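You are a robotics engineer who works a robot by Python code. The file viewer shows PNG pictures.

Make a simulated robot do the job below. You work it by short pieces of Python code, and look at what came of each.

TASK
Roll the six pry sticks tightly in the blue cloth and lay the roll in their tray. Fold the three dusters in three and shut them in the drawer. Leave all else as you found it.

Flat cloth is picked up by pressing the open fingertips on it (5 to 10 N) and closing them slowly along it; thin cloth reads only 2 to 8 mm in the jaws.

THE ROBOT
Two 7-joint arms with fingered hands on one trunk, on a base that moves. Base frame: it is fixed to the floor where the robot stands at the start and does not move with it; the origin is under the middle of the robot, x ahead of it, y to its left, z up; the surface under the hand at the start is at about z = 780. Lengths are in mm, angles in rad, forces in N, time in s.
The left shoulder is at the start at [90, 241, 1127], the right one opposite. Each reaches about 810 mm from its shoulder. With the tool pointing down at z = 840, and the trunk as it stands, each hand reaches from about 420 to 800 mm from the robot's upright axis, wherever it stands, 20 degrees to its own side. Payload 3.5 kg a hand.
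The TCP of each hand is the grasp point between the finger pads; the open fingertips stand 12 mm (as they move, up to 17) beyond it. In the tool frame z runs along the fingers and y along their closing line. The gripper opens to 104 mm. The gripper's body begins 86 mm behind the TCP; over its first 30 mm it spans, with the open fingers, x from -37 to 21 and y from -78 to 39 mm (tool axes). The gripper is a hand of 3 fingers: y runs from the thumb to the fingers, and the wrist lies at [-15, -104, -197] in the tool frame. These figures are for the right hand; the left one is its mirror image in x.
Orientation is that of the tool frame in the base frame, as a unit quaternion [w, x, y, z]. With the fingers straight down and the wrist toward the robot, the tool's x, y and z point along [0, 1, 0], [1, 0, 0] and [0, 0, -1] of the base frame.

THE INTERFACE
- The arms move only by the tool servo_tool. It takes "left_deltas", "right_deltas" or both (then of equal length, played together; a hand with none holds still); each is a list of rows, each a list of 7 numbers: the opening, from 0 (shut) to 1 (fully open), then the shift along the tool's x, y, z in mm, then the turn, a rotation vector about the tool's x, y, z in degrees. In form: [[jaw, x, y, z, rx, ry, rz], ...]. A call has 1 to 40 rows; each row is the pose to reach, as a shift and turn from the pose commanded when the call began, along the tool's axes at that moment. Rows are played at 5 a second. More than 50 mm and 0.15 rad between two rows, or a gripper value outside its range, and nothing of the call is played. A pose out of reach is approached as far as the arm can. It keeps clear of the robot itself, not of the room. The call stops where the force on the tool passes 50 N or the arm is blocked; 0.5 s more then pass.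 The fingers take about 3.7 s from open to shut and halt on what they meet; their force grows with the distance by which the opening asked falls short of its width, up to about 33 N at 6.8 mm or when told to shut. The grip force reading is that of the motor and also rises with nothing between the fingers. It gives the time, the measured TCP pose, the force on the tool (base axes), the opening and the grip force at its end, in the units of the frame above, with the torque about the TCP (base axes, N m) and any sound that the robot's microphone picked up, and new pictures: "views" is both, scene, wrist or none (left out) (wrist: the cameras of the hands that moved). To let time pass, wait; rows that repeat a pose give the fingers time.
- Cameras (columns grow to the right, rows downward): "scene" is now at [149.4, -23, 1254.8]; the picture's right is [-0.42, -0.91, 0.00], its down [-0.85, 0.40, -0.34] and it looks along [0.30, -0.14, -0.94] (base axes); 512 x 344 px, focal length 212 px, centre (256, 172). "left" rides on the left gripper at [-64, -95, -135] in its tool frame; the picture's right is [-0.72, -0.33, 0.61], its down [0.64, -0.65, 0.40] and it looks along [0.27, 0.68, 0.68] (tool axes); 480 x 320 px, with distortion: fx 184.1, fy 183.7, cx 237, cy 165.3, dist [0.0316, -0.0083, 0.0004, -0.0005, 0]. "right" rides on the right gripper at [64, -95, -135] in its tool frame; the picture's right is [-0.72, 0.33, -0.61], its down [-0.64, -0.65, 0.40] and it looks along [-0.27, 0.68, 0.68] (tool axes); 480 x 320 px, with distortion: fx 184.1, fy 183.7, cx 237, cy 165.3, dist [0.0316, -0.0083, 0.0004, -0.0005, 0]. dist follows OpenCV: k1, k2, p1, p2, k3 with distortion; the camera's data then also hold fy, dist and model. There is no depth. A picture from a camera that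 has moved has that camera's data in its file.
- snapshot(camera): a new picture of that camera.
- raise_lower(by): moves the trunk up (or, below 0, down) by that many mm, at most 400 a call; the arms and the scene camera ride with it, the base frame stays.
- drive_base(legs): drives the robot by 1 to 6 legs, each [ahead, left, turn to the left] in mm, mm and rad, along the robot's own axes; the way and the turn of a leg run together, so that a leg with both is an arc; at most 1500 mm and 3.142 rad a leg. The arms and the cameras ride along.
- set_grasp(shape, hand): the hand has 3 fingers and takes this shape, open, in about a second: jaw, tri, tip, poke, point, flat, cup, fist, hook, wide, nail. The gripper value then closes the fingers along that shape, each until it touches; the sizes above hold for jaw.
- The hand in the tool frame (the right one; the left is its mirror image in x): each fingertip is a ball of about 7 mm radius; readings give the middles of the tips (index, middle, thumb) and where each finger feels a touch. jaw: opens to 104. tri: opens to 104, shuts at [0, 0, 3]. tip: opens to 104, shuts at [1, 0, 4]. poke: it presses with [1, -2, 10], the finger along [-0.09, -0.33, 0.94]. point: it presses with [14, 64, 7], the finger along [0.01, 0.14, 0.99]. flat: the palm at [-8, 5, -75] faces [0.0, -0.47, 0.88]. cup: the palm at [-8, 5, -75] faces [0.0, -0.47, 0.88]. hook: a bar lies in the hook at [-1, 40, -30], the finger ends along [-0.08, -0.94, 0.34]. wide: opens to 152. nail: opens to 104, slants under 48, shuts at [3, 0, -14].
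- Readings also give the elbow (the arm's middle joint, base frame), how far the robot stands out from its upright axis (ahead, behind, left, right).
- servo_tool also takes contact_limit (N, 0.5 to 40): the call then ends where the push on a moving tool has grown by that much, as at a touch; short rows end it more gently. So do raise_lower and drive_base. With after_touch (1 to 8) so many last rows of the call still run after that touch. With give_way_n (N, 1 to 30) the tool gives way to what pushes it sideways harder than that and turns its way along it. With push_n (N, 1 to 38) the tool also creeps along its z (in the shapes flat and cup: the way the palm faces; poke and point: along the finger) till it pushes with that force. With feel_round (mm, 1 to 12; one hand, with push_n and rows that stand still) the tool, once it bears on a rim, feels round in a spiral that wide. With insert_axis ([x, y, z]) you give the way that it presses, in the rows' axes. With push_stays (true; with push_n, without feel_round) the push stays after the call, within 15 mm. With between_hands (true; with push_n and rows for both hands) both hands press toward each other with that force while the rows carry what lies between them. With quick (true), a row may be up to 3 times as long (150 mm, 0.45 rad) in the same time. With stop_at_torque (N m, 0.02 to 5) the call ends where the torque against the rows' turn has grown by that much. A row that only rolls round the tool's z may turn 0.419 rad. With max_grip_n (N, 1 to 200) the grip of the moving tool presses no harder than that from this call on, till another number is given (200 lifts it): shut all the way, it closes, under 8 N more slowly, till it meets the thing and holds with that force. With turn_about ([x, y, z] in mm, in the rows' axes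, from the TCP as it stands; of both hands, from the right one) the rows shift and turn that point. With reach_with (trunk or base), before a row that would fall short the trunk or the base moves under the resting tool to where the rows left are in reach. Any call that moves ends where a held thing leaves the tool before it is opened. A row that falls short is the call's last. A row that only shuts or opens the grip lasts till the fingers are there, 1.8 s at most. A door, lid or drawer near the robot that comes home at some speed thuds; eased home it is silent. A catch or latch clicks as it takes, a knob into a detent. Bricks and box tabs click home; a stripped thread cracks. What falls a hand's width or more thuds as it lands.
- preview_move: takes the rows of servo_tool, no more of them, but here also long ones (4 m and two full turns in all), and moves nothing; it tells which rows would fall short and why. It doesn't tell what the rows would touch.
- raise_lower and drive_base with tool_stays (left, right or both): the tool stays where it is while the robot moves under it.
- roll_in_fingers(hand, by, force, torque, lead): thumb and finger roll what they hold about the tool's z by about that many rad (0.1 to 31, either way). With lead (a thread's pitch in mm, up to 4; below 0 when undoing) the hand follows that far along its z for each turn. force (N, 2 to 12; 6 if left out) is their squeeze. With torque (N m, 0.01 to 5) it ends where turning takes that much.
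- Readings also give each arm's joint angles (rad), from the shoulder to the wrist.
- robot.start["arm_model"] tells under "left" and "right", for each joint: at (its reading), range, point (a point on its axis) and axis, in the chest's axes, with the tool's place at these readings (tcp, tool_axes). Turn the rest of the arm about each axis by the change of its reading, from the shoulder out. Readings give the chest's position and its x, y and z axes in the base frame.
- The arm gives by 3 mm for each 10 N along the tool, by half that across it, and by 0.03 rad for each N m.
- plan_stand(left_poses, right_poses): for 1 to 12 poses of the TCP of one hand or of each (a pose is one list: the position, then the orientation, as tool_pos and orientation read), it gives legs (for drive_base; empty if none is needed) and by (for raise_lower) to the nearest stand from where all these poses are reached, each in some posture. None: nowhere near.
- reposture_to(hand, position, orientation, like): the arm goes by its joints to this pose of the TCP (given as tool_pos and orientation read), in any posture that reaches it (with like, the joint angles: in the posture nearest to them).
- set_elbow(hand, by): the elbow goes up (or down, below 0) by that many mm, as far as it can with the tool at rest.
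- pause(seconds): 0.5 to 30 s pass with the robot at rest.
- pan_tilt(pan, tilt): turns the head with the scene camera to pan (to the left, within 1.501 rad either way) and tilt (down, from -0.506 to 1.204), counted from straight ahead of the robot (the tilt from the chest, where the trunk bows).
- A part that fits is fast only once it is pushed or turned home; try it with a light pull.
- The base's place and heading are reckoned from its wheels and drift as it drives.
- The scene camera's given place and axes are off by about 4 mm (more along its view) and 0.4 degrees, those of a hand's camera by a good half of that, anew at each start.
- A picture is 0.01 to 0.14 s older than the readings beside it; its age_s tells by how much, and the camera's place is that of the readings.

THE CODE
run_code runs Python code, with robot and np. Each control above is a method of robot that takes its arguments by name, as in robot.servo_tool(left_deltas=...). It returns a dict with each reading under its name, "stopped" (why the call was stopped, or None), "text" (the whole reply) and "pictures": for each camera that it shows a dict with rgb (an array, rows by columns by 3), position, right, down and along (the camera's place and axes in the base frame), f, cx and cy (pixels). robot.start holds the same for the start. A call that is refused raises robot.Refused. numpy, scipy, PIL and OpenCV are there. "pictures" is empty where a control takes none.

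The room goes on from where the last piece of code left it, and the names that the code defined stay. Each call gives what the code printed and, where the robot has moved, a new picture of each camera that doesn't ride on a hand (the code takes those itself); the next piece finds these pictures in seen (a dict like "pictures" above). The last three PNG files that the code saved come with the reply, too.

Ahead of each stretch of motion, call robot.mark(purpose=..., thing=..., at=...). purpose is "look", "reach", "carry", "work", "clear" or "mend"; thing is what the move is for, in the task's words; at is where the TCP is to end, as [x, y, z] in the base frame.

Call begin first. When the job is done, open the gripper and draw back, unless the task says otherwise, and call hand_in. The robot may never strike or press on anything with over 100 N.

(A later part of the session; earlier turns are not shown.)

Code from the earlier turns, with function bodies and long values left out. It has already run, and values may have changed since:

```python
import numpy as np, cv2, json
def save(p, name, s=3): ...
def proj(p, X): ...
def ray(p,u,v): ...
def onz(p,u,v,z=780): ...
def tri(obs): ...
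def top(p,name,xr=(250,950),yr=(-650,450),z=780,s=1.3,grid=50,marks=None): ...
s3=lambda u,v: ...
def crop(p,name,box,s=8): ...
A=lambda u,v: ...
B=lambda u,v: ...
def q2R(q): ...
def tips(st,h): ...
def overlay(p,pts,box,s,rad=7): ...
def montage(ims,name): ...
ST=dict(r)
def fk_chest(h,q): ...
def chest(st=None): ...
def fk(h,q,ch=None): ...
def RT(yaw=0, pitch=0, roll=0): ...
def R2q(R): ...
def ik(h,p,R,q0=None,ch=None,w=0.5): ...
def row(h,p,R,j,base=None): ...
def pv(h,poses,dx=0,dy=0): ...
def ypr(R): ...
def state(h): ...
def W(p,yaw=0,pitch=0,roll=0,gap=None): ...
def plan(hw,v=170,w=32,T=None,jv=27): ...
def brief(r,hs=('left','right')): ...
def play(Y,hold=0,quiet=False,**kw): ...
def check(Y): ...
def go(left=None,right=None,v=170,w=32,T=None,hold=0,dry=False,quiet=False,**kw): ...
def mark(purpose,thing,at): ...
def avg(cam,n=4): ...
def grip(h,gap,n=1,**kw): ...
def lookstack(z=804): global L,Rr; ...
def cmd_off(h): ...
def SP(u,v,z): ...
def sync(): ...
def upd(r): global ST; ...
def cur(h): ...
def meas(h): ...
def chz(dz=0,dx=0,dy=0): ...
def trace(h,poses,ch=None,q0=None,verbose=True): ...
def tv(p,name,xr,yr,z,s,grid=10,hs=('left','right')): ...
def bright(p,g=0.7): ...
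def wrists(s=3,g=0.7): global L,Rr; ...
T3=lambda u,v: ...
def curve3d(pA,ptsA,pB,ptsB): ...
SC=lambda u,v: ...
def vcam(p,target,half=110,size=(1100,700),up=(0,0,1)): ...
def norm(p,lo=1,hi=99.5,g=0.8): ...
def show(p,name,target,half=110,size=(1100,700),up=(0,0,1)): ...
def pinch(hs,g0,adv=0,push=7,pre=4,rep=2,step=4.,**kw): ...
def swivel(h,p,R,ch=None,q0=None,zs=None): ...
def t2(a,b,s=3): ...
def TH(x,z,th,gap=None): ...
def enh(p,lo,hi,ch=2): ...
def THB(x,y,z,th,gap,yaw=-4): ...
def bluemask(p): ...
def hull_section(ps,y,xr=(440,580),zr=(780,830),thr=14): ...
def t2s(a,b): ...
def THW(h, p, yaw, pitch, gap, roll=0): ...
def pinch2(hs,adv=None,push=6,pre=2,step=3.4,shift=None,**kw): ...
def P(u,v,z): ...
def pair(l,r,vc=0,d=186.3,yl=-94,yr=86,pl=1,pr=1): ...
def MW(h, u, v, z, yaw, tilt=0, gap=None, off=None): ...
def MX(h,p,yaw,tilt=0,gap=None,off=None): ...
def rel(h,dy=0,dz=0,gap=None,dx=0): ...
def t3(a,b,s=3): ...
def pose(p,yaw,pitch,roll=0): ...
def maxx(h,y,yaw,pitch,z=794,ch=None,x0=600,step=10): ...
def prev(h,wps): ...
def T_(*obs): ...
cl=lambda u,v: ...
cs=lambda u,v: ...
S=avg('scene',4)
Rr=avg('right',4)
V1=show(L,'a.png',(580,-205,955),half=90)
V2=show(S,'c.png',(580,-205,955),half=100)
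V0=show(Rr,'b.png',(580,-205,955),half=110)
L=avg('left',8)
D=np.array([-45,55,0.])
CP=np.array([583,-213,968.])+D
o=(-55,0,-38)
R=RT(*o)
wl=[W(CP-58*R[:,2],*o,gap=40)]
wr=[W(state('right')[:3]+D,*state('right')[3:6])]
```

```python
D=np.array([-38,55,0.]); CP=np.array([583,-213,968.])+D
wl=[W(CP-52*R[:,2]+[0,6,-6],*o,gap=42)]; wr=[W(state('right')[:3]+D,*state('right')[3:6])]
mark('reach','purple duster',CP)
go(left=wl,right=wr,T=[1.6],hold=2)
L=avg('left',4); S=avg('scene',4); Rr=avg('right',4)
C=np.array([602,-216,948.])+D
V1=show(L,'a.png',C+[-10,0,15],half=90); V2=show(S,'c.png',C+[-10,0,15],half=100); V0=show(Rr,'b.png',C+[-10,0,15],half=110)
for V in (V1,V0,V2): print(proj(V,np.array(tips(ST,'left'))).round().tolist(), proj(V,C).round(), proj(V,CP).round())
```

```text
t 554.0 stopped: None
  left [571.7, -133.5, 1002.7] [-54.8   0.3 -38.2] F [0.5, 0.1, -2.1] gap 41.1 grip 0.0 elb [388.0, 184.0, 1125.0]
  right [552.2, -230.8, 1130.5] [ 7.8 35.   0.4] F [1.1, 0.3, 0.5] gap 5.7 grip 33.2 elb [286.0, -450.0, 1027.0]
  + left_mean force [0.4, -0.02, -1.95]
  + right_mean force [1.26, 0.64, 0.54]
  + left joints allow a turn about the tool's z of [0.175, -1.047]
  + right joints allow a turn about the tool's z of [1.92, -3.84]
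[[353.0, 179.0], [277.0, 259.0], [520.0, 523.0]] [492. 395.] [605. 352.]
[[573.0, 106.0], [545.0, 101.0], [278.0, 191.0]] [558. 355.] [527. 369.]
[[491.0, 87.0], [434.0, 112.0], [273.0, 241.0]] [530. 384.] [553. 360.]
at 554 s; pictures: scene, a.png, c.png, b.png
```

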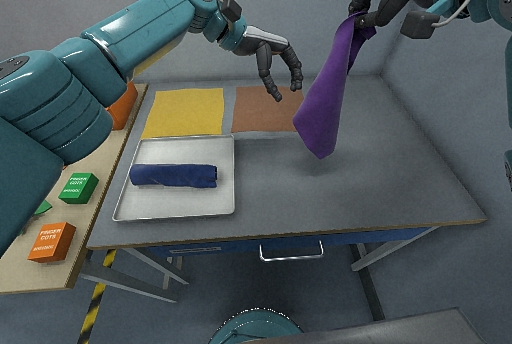

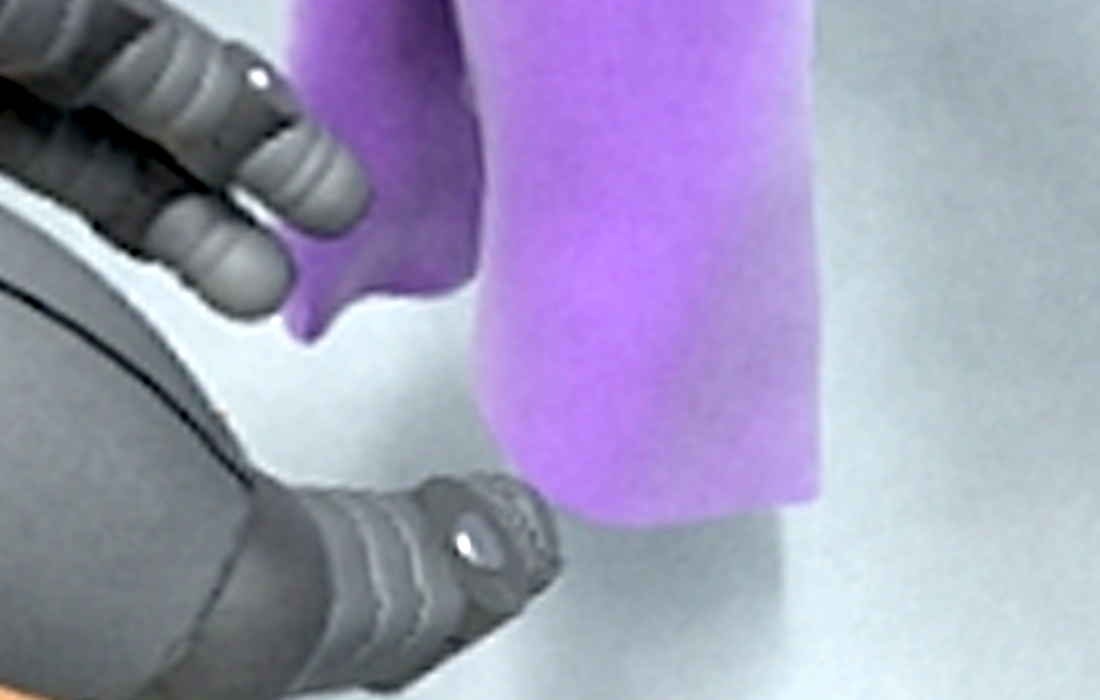

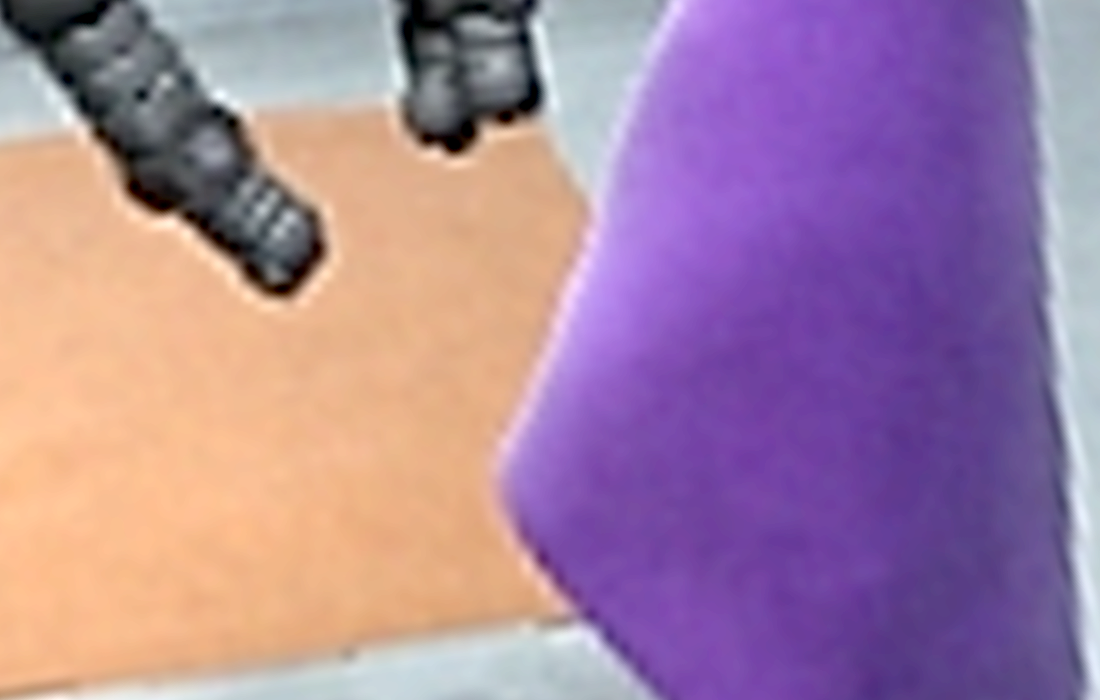

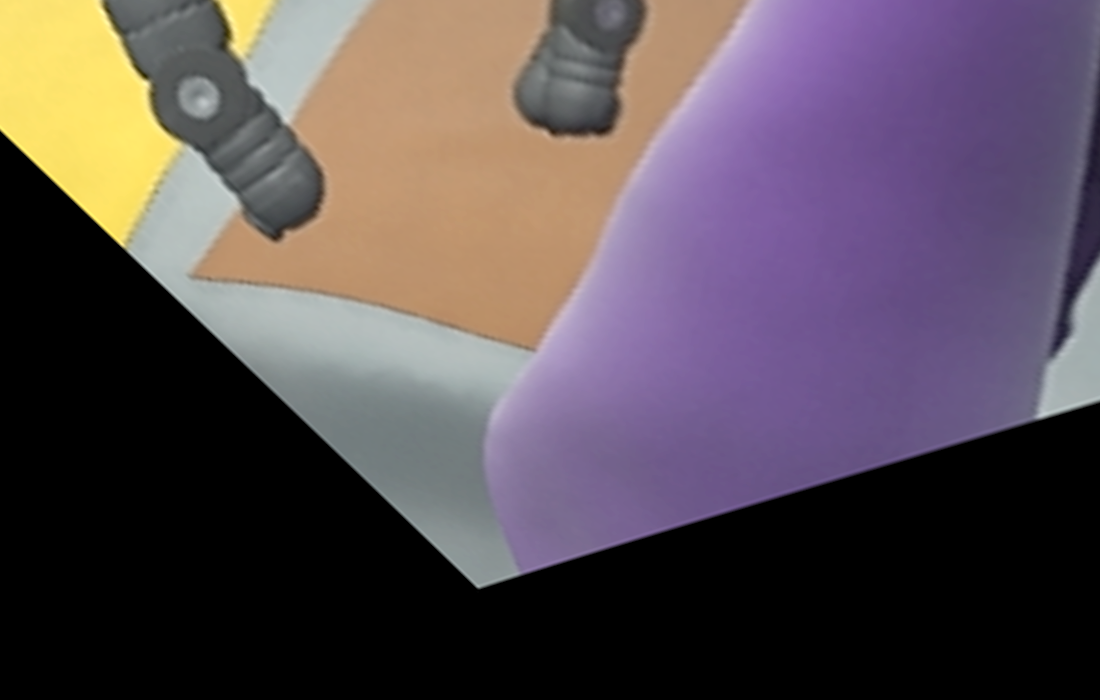

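```python
C1=np.array([546,-286,831.])+D
for o in [(30,0,-75),(15,0,-75),(0,0,-75),(15,0,-60)]:
    R=RT(*o); P_=C1+[0,0,24]
    print(o,R[:,2].round(2),'wrist',(P_+R@[15,-104,-197]).round(),'cam',(P_+R@[-64,-95,-135]).round())
    trace('left',[W((545,-100,940),-20,0,-55),W(P_-70*R[:,2],*o),W(P_,*o)])
V2=show(S,'c.png',C1+[0,0,40],half=110); print(proj(V2,C1).round())
```

```text
(30, 0, -75) [ 0.48 -0.84 -0.26] wrist [ 321. -115.  891.] cam [ 369. -180.  952.]
   l [ 545 -100  940  -20    0  -55] err 0.0 margin 0.77 j2 elb [350. 324. 993.] q4 1.59 q6 -0.70
   l [ 474 -172  873   30    0  -75] err 0.0 margin 0.36 j2 elb [197. 201. 844.] q4 1.75 q6 -1.02
   l [ 508 -231  855   30    0  -75] err 0.0 margin 0.17 j2 elb [217. 144. 867.] q4 1.38 q6 -0.92
(15, 0, -75) [ 0.25 -0.93 -0.26] wrist [357. -70. 891.] cam [ 387. -146.  952.]
   l [ 545 -100  940  -20    0  -55] err 0.0 margin 0.77 j2 elb [350. 324. 993.] q4 1.59 q6 -0.70
   l [ 490 -166  873   15    0  -75] err 0.0 margin 0.12 j2 elb [110. 140. 840.] q4 1.78 q6 -0.57
   l [ 508 -231  855   15    0  -75] err 0.0 margin 0.01 j2 elb [145. 109. 858.] q4 1.46 q6 -0.43
(0, 0, -75) [ 0.   -0.97 -0.26] wrist [404. -37. 891.] cam [ 413. -117.  952.]
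   l [ 545 -100  940  -20    0  -55] err 0.0 margin 0.77 j2 elb [350. 324. 993.] q4 1.59 q6 -0.70
   l [ 508 -163  873    0    0  -75] err 0.0 margin 0.42 j2 elb [212. 225. 848.] q4 1.66 q6 -0.54
   l [ 508 -231  855    0    0  -75] err 0.0 margin 0.22 j2 elb [213. 165. 858.] q4 1.41 q6 -0.44
(15, 0, -60) [ 0.22 -0.84 -0.5 ] wrist [361. -86. 941.] cam [ 394. -174.  978.]
   l [ 545 -100  940  -20    0  -55] err 0.0 margin 0.77 j2 elb [350. 324. 993.] q4 1.59 q6 -0.70
   l [ 492 -172  890   15    0  -60] err 0.0 margin 0.37 j2 elb [241. 207. 864.] q4 1.84 q6 -1.08
   l [ 508 -231  855   15    0  -60] err 0.0 margin 0.21 j2 elb [242. 159. 876.] q4 1.51 q6 -0.92
[550. 485.]
at 554 s; pictures: c.png
```

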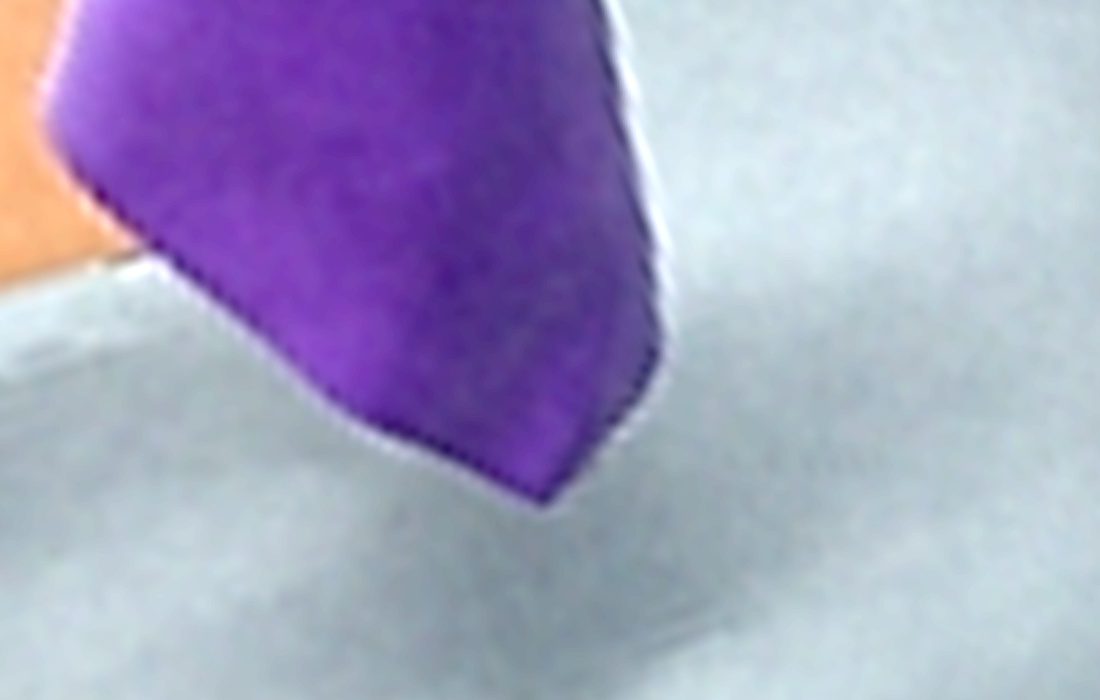

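```python
D2=np.array([22,35,25.]); C1n=C1+D2; o=(20,0,-82); R=RT(*o); CP=C1n+[-4,2,32]
wl=[W((545,-60,960),-25,0,-55,gap=44),W(CP-85*R[:,2]+[0,0,-5],*o,gap=44)]
s=state('right'); wr=[W(s[:3]+D2*0.5,*s[3:6]),W(s[:3]+D2,*s[3:6])]
trace('left',wl+[W(CP,*o)]); trace('right',wr); Y=go(left=wl,right=wr,dry=True)
print(Y['left'][:, :6].round())
```

```text
l [545 -60 960 -25   0 -55] err 0.0 margin 0.77 j5 elb [ 367.  365. 1115.] q4 1.59 q6 -0.33
   l [ 497 -115  895   20    0  -82] err 0.0 margin 0.29 j5 elb [343. 307. 971.] q4 1.90 q6 1.12
   l [ 526 -194  888   20    0  -82] err 0.0 margin 0.24 j5 elb [349. 227. 967.] q4 1.57 q6 1.04
   r [ 563 -213 1143    8   35    0] err 0.0 margin 0.26 j4 elb [ 307. -433. 1036.] q4 2.25 q6 -1.59
   r [ 574 -196 1156    8   35    0] err 0.0 margin 0.32 j4 elb [ 325. -415. 1046.] q4 2.19 q6 -1.62
15 rows every row is in reach
left fingertips at the last pose, as now bent (base frame): [[525.0, -109.0, 900.0], [524.0, -107.0, 884.0], [471.0, -127.0, 895.0]]
right fingertips at the last pose, as now bent (base frame): [[581.0, -189.0, 1158.0], [580.0, -206.0, 1158.0], [573.0, -195.0, 1156.0]]
[[ 569. -124.  999.  -52.    0.  -40.]
 [ 566. -109.  993.  -48.    0.  -42.]
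 [ 561.  -93.  985.  -43.    0.  -45.]
 [ 556.  -77.  977.  -37.    0.  -48.]
 [ 550.  -65.  968.  -31.    0.  -52.]
 [ 545.  -60.  960.  -25.    0.  -55.]
 [ 540.  -61.  952.  -20.    0.  -58.]
 [ 534.  -66.  944.  -14.    0.  -62.]
 [ 527.  -72.  935.   -8.    0.  -65.]
 [ 520.  -79.  926.   -1.    0.  -69.]
 [ 514.  -88.  917.    5.    0.  -73.]
 [ 508.  -96.  909.   10.    0.  -76.]
 [ 503. -104.  902.   15.    0.  -79.]
 [ 499. -110.  898.   18.    0.  -81.]
 [ 497. -115.  895.   20.    0.  -82.]]
at 556 s; pictures: scene
```

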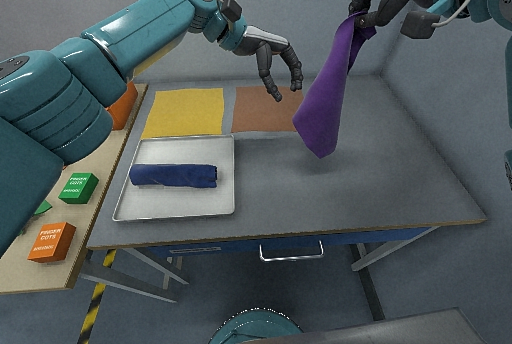

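```python
mark('reach','purple duster',CP)
go(left=wl,right=wr,hold=2)
L=avg('left',4); S=avg('scene',4); Rr=avg('right',4)
V1=show(L,'a.png',C1n+[0,10,40],half=100); V2=show(S,'c.png',C1n+[0,10,40],half=120); save(bright(L,0.7),'b.png',3)
for V in (V1,V2): print(proj(V,np.array(tips(ST,'left'))).round().tolist(), proj(V,C1n).round(), proj(V,CP).round())
print(ST['left_joint angles'])
```

```text
t 559.2 stopped: None
  left [497.2, -113.7, 895.2] [ 19.9  -0.  -81.8] F [1.1, 1.3, -1.6] gap 42.0 grip 0.0 elb [185.0, 264.0, 838.0]
  right [574.1, -196.0, 1155.7] [ 7.9 35.   0.2] F [1.2, 0.2, -0.1] gap 5.7 grip 33.1 elb [326.0, -415.0, 1046.0]
  + left_mean force [1.29, 1.44, -1.35]
  + right_mean force [1.11, 0.22, -0.12]
  + left joints allow a turn about the tool's z of [0.524, -1.571]
  + right joints allow a turn about the tool's z of [0.524, -3.84]
[[179.0, 456.0], [173.0, 571.0], [535.0, 591.0]] [587. 529.] [596. 386.]
[[225.0, 462.0], [220.0, 523.0], [410.0, 634.0]] [589. 463.] [591. 377.]
[0.459, 0.154, -0.942, 1.906, -0.497, -0.648, 2.243]
at 559 s; pictures: scene, a.png, c.png, b.png
```

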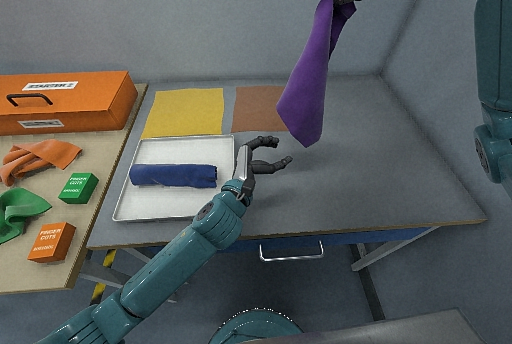

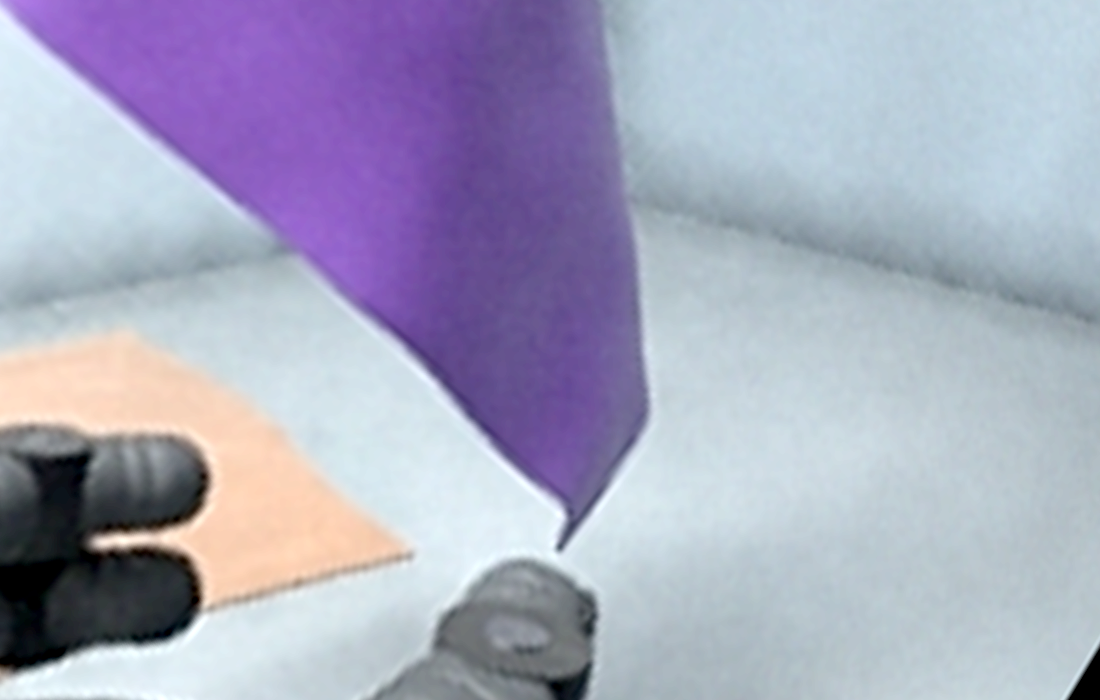

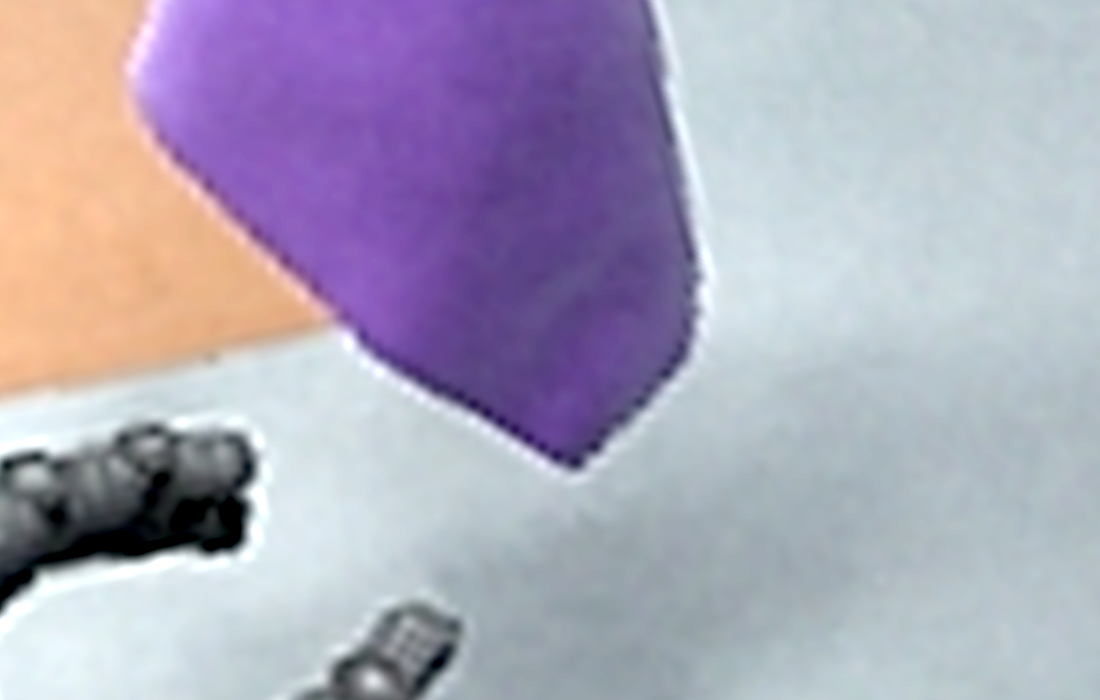

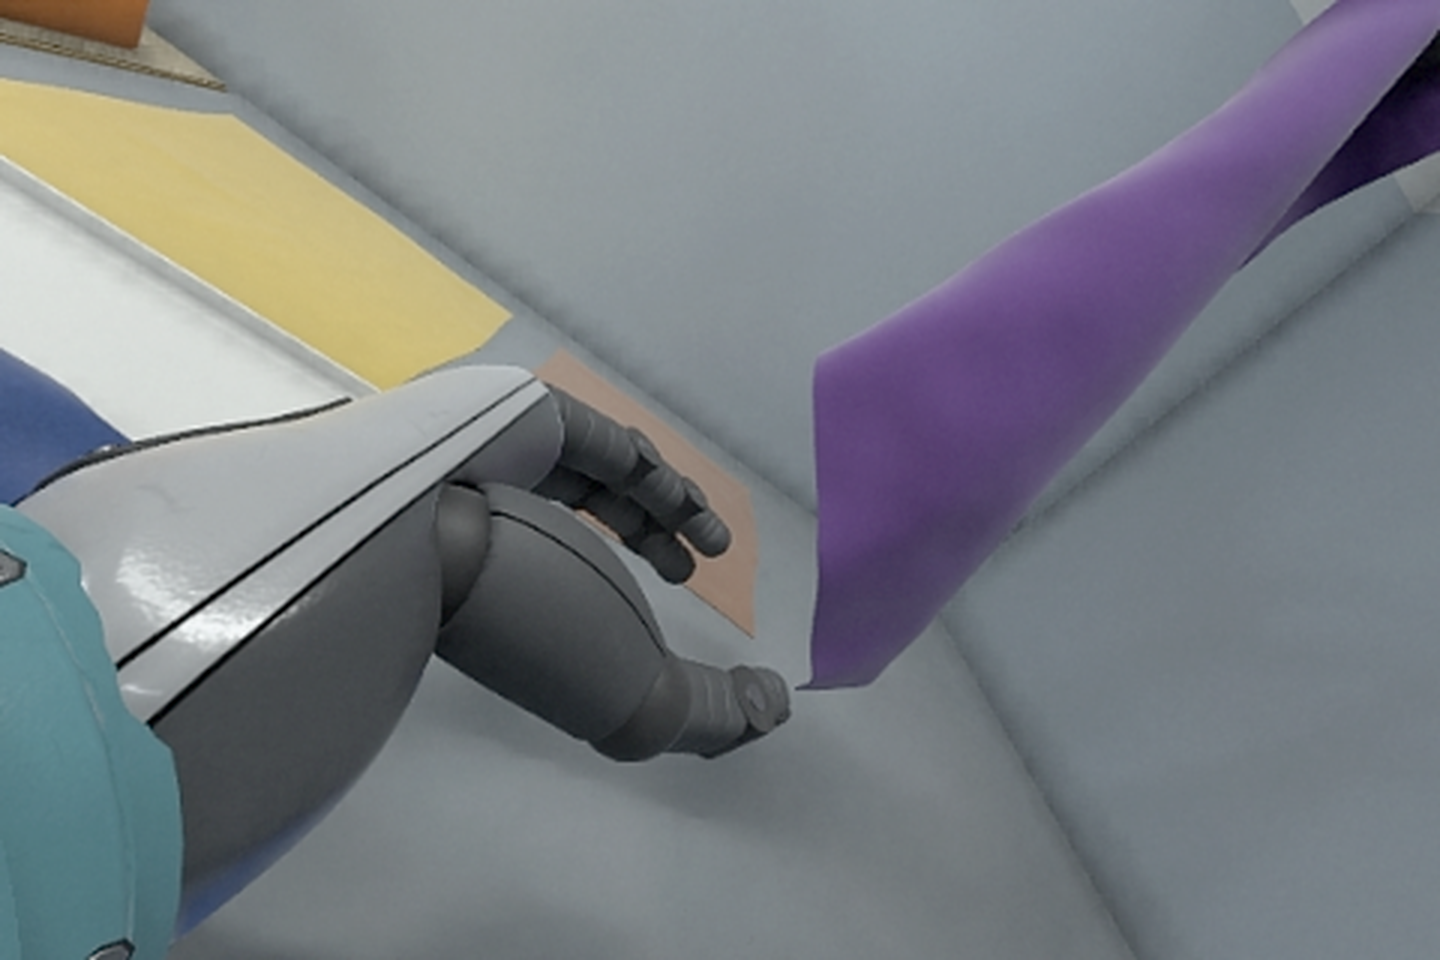

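```python
def epi(Va,uv,Vb,poly):
    # point on ray a nearest to the polyline in view b
    d=ray(Va,*uv); ts=np.arange(120,420,0.5); X=Va['position']+ts[:,None]*d; q=proj(Vb,X)
    P=np.array(poly,float); best=np.full(len(ts),1e9)
    for a,b in zip(P[:-1],P[1:]):
        t=np.clip(((q-a)@(b-a))/((b-a)@(b-a)),0,1); best=np.minimum(best,np.linalg.norm(q-(a+t[:,None]*(b-a)),axis=1))
    i=best.argmin(); return X[i].round(1),round(best[i],1)
print('tip',T_((V1,(562,548)),(V2,(578,468))))
left_edge=[(578,468),(490,420),(370,358),(335,322),(165,155),(135,90)]
right_edge=[(578,468),(692,350),(700,290)]
for uv in [(570,512),(500,450),(420,360),(300,255),(150,130)]: print('L',uv,epi(V1,uv,V2,left_edge))
for uv in [(590,510),(620,465),(648,418)]: print('R',uv,epi(V1,uv,V2,right_edge))
print(V1['position'].round())
```

```text
tip (array([ 536.1, -195.9,  849.2]), [0.5, 0.5])
L (570, 512) (array([ 526.5, -187.8,  863.9]), np.float64(0.2))
L (500, 450) (array([ 528.2, -172. ,  881.1]), np.float64(0.2))
L (420, 360) (array([ 526.2, -153.1,  903.4]), np.float64(0.1))
L (300, 255) (array([ 534.7, -137.2,  922.4]), np.float64(0.1))
L (150, 130) (array([ 552.1, -123.5,  941.1]), np.float64(0.2))
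R (590, 510) (array([ 587.5, -256.1,  818.7]), np.float64(0.1))
R (620, 465) (array([ 564.1, -242.2,  843.9]), np.float64(0.0))
R (648, 418) (array([ 546.2, -231.6,  864.6]), np.float64(0.1))
[366. -28. 977.]
at 559 s; pictures: none, as the robot has not moved
```

```python
o=(14,0,-84)
mark('reach','purple duster',(528,-198,880))
wl=[W((519,-140,884),17,0,-83,gap=44),W((528,-197,880),*o,gap=40),W((528,-198,880),*o,gap=0)]
go(left=wl,T=[0.6,0.8,1.6],hold=3)
L=avg('left',4); S=avg('scene',4)
V1=show(L,'a.png',(528,-198,885),half=90); V2=show(S,'c.png',(528,-198,885),half=120)
```

```text
t 564.8 stopped: None
  left [528.2, -197.9, 880.1] [ 13.9   0.3 -84. ] F [0.9, 1.3, -1.9] gap 3.3 grip 32.8 elb [237.0, 209.0, 861.0]
  + left_mean force [1.09, 1.35, -1.86]
  + right_mean force [1.31, 0.3, 0.16]
  + left joints allow a turn about the tool's z of [0.175, -3.142]
at 565 s; pictures: scene, a.png, c.png
```

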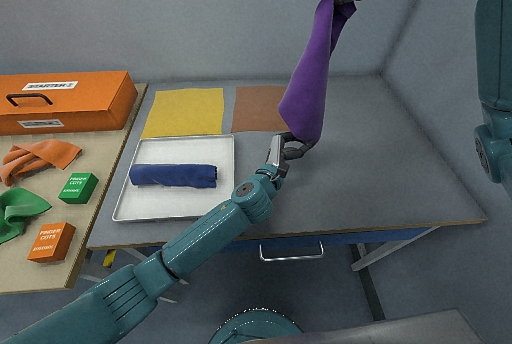

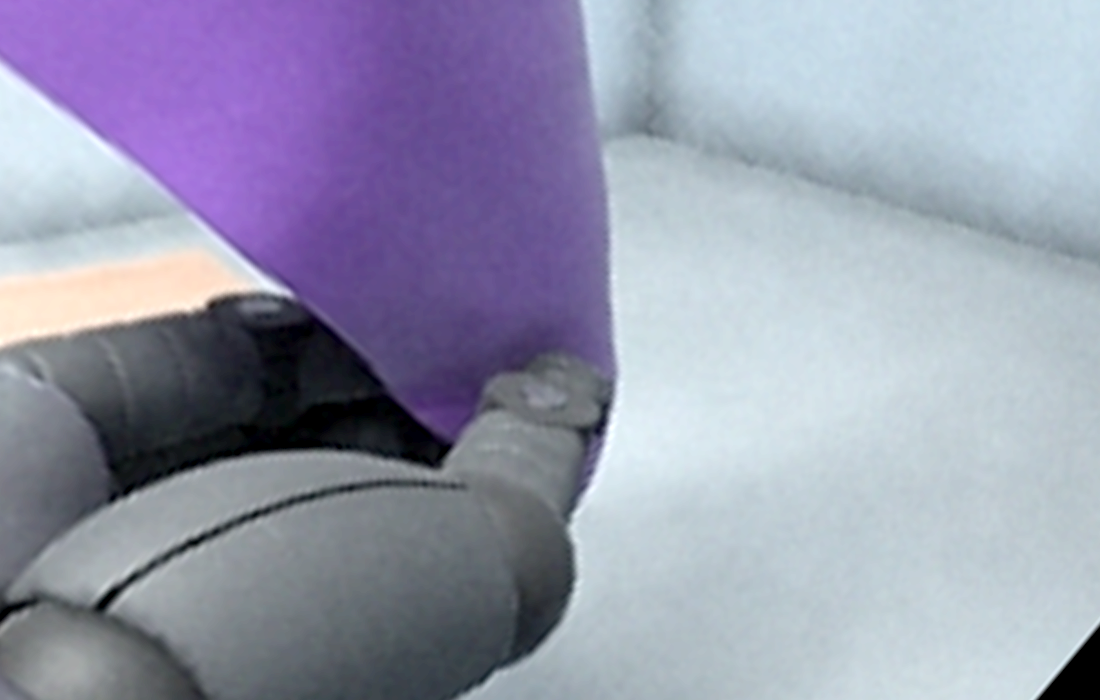

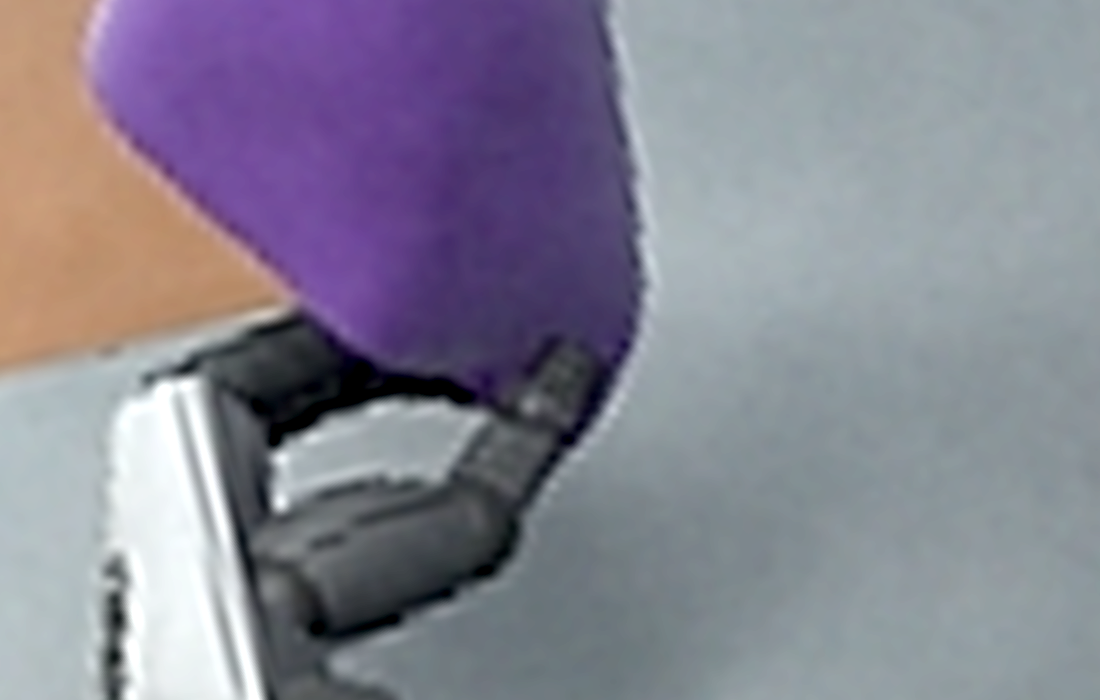

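```python
wl=[W((530,-95,935),0,15,-55,gap=0),W((560,-55,1045),-5,35,-25),W((585,-85,1135),-10,50,0)]
wr=[W((585,-285,1100),10,25,gap=0),W((585,-305,1005),12,15),W((565,-245,930),15,8)]
trace('left',wl); trace('right',wr); Y=go(left=wl,right=wr,dry=True,w=38)
print(np.linalg.norm(Y['left'][:,:3]-Y['right'][:,:3],axis=1).round())
```

```text
l [530 -95 935   0  15 -55] err 0.0 margin 0.56 j4 elb [334. 345. 977.] q4 1.95 q6 -0.79
   l [ 560  -55 1045   -5   35  -25] err 0.0 margin 0.44 j4 elb [ 376.  334. 1080.] q4 2.07 q6 -1.26
   l [ 585  -85 1135  -10   50    0] err 0.0 margin 0.43 j6 elb [ 392.  245. 1154.] q4 1.85 q6 -1.57
   r [ 585 -285 1100   10   25    0] err 0.0 margin 0.47 j4 elb [ 275. -462. 1029.] q4 2.05 q6 -1.48
   r [ 585 -305 1005   12   15    0] err 0.0 margin 0.54 j4 elb [ 247. -471. 1004.] q4 1.97 q6 -1.39
   r [ 565 -245  930   15    8    0] err 0.0 margin 0.49 j4 elb [ 253. -447.  973.] q4 2.03 q6 -1.43
15 rows every row is in reach
left fingertips at the last pose, as now bent (base frame): [[592.0, -93.0, 1140.0], [591.0, -77.0, 1137.0], [583.0, -86.0, 1131.0]]
right fingertips at the last pose, as now bent (base frame): [[572.0, -237.0, 928.0], [574.0, -254.0, 930.0], [564.0, -244.0, 931.0]]
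[273. 264. 258. 258. 259. 254. 248. 245. 247. 252. 255. 253. 252. 257.
 261.]
at 565 s; pictures: scene
```

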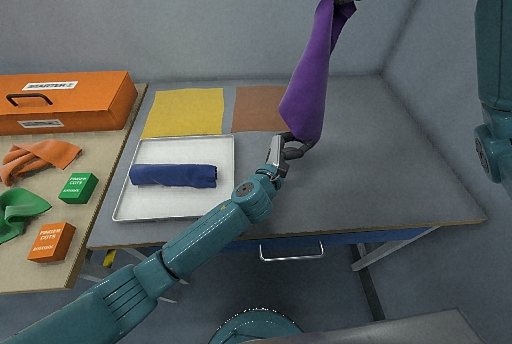

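```python
mark('work','purple duster',(585,-85,1135))
go(left=wl,right=wr,w=38)
wrists(); S=avg('scene',4)
V2=show(S,'c.png',(575,-160,980),half=300)
```

```text
t 568.5 stopped: None
  left [584.5, -85.7, 1134.6] [-10.2  50.    0.2] F [-0.6, -0.1, -0.2] gap 1.2 grip 33.6 elb [390.0, 246.0, 1169.0]
  right [566.1, -244.3, 929.7] [15.   8.2 -0.1] F [0.7, -0.3, 0.1] gap 2.4 grip 33.9 elb [253.0, -448.0, 975.0]
  + left joints allow a turn about the tool's z of [1.222, -1.745]
  + right joints allow a turn about the tool's z of [2.443, -3.316]
at 569 s; pictures: scene, a.png, b.png, c.png
```

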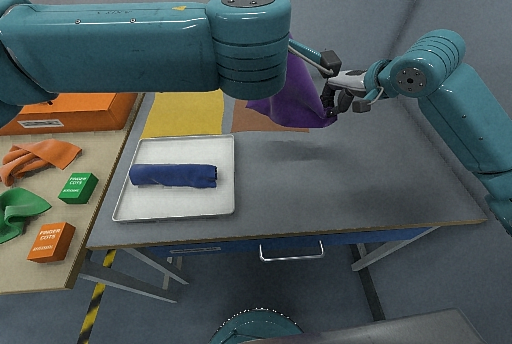

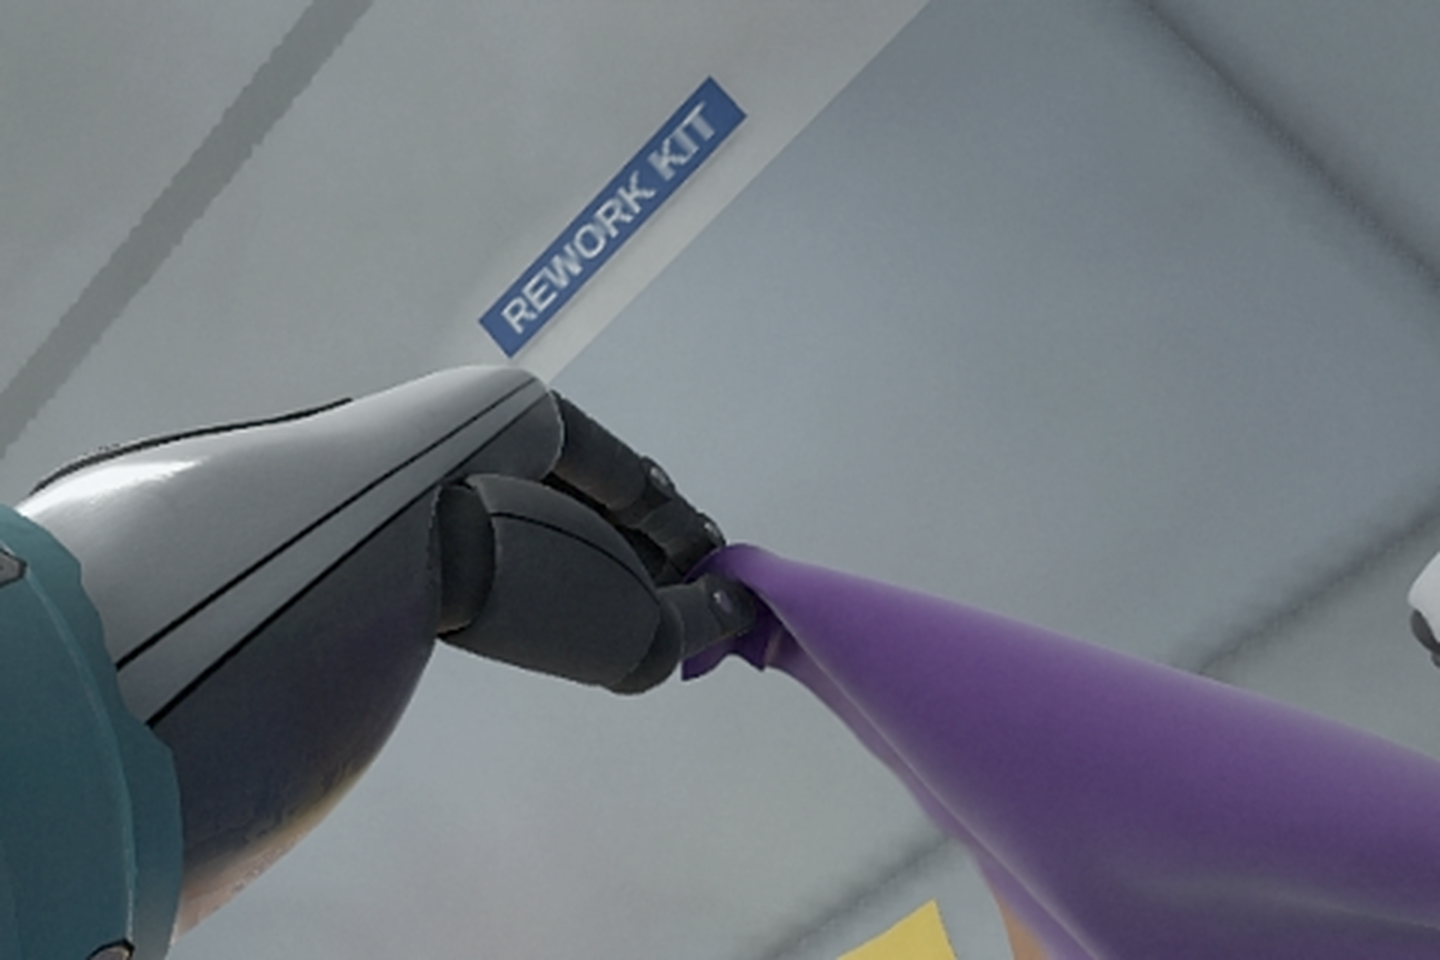

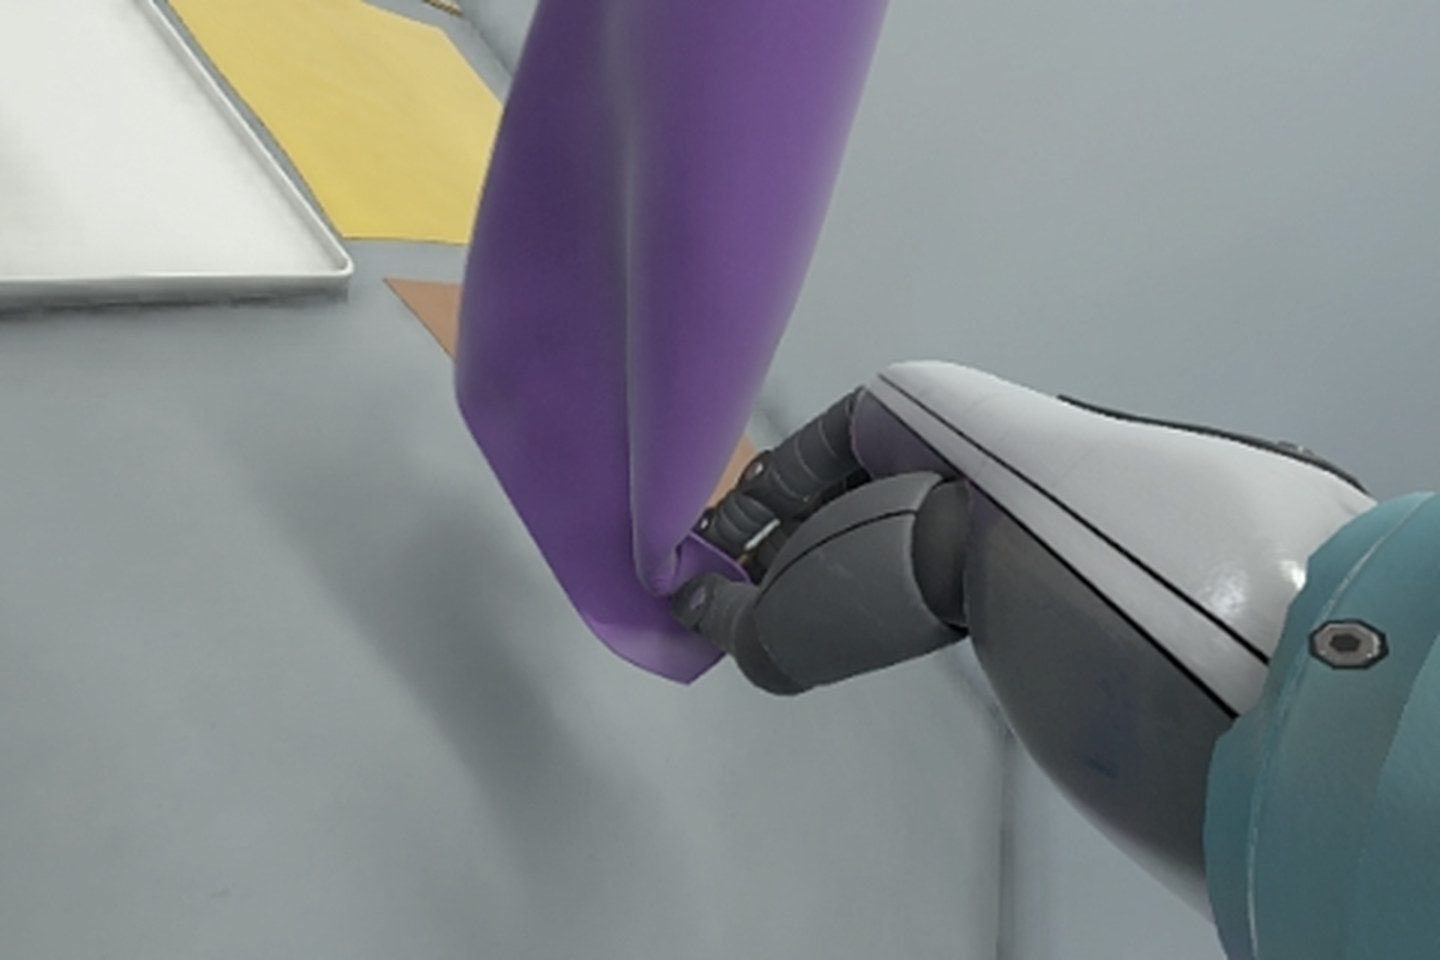

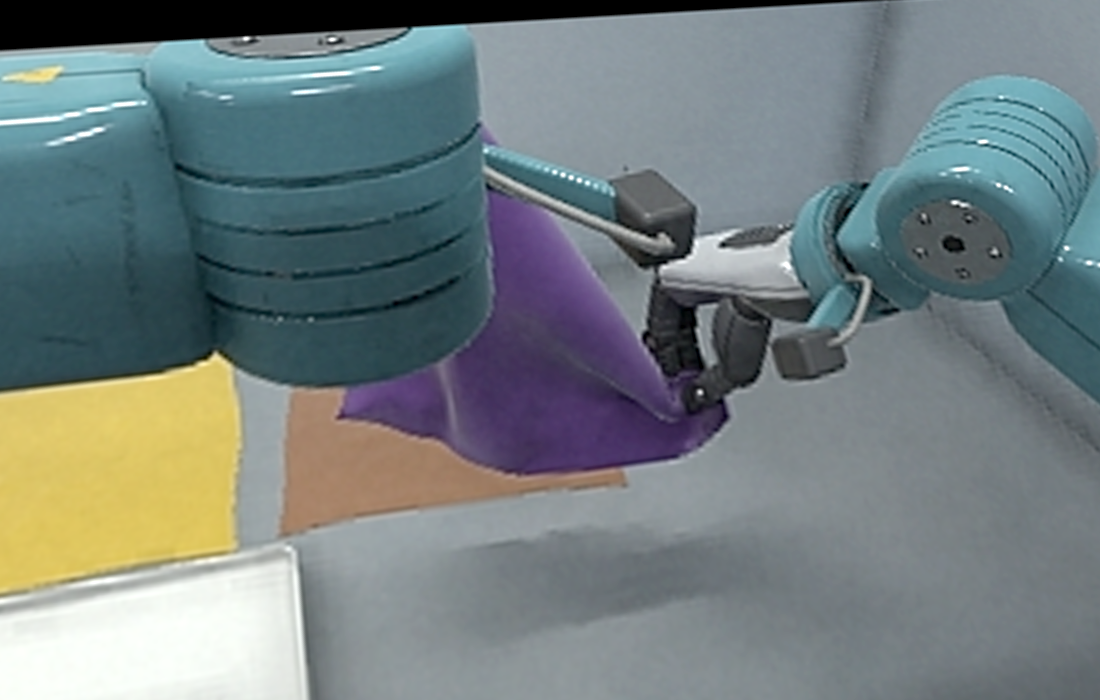

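```python
mark('clear','purple duster',(540,-280,920))
wr=[W((566,-236,915),15,8,gap=22),W((545,-285,925),40,30,gap=44)]
wl=[W((586,-95,1137),-14,50,gap=0),W((595,-105,1142),-32,50,0)]
trace('right',wr); trace('left',wl)
go(left=wl,right=wr,T=[1.0,1.2],hold=4)
wrists(); S=avg('scene',4)
V0=show(Rr,'a.png',(590,-110,930),half=260); V2=show(S,'c.png',(590,-110,930),half=260)
```

```text
r [ 566 -236  915   15    8    0] err 0.0 margin 0.49 j4 elb [ 252. -444.  968.] q4 2.03 q6 -1.39
   r [ 545 -285  925   40   30    0] err 0.0 margin 0.56 j4 elb [ 165. -443.  911.] q4 1.95 q6 -1.08
   l [ 586  -95 1137  -14   50    0] err 0.0 margin 0.53 j6 elb [ 390.  252. 1169.] q4 1.84 q6 -1.48
   l [ 595 -105 1142  -32   50    0] err 0.0 margin 0.67 j4 elb [ 386.  300. 1163.] q4 1.84 q6 -1.01
t 572.4 stopped: None
  left [595.3, -104.8, 1142.6] [-31.8  50.1  -0.2] F [-0.6, 0.5, -0.5] gap 0.9 grip 33.0 elb [386.0, 300.0, 1161.0]
  right [545.0, -285.1, 925.5] [39.6 30.   0. ] F [1.4, 0.4, 1.5] gap 40.5 grip 0.2 elb [149.0, -511.0, 1000.0]
  + left_mean force [-0.48, 0.48, -0.45]
  + right_mean force [1.22, 0.5, 1.44]
  + left joints allow a turn about the tool's z of [2.967, -2.443]
  + right joints allow a turn about the tool's z of [2.793, -2.967]
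at 573 s; pictures: scene, b.png, a.png, c.png
```

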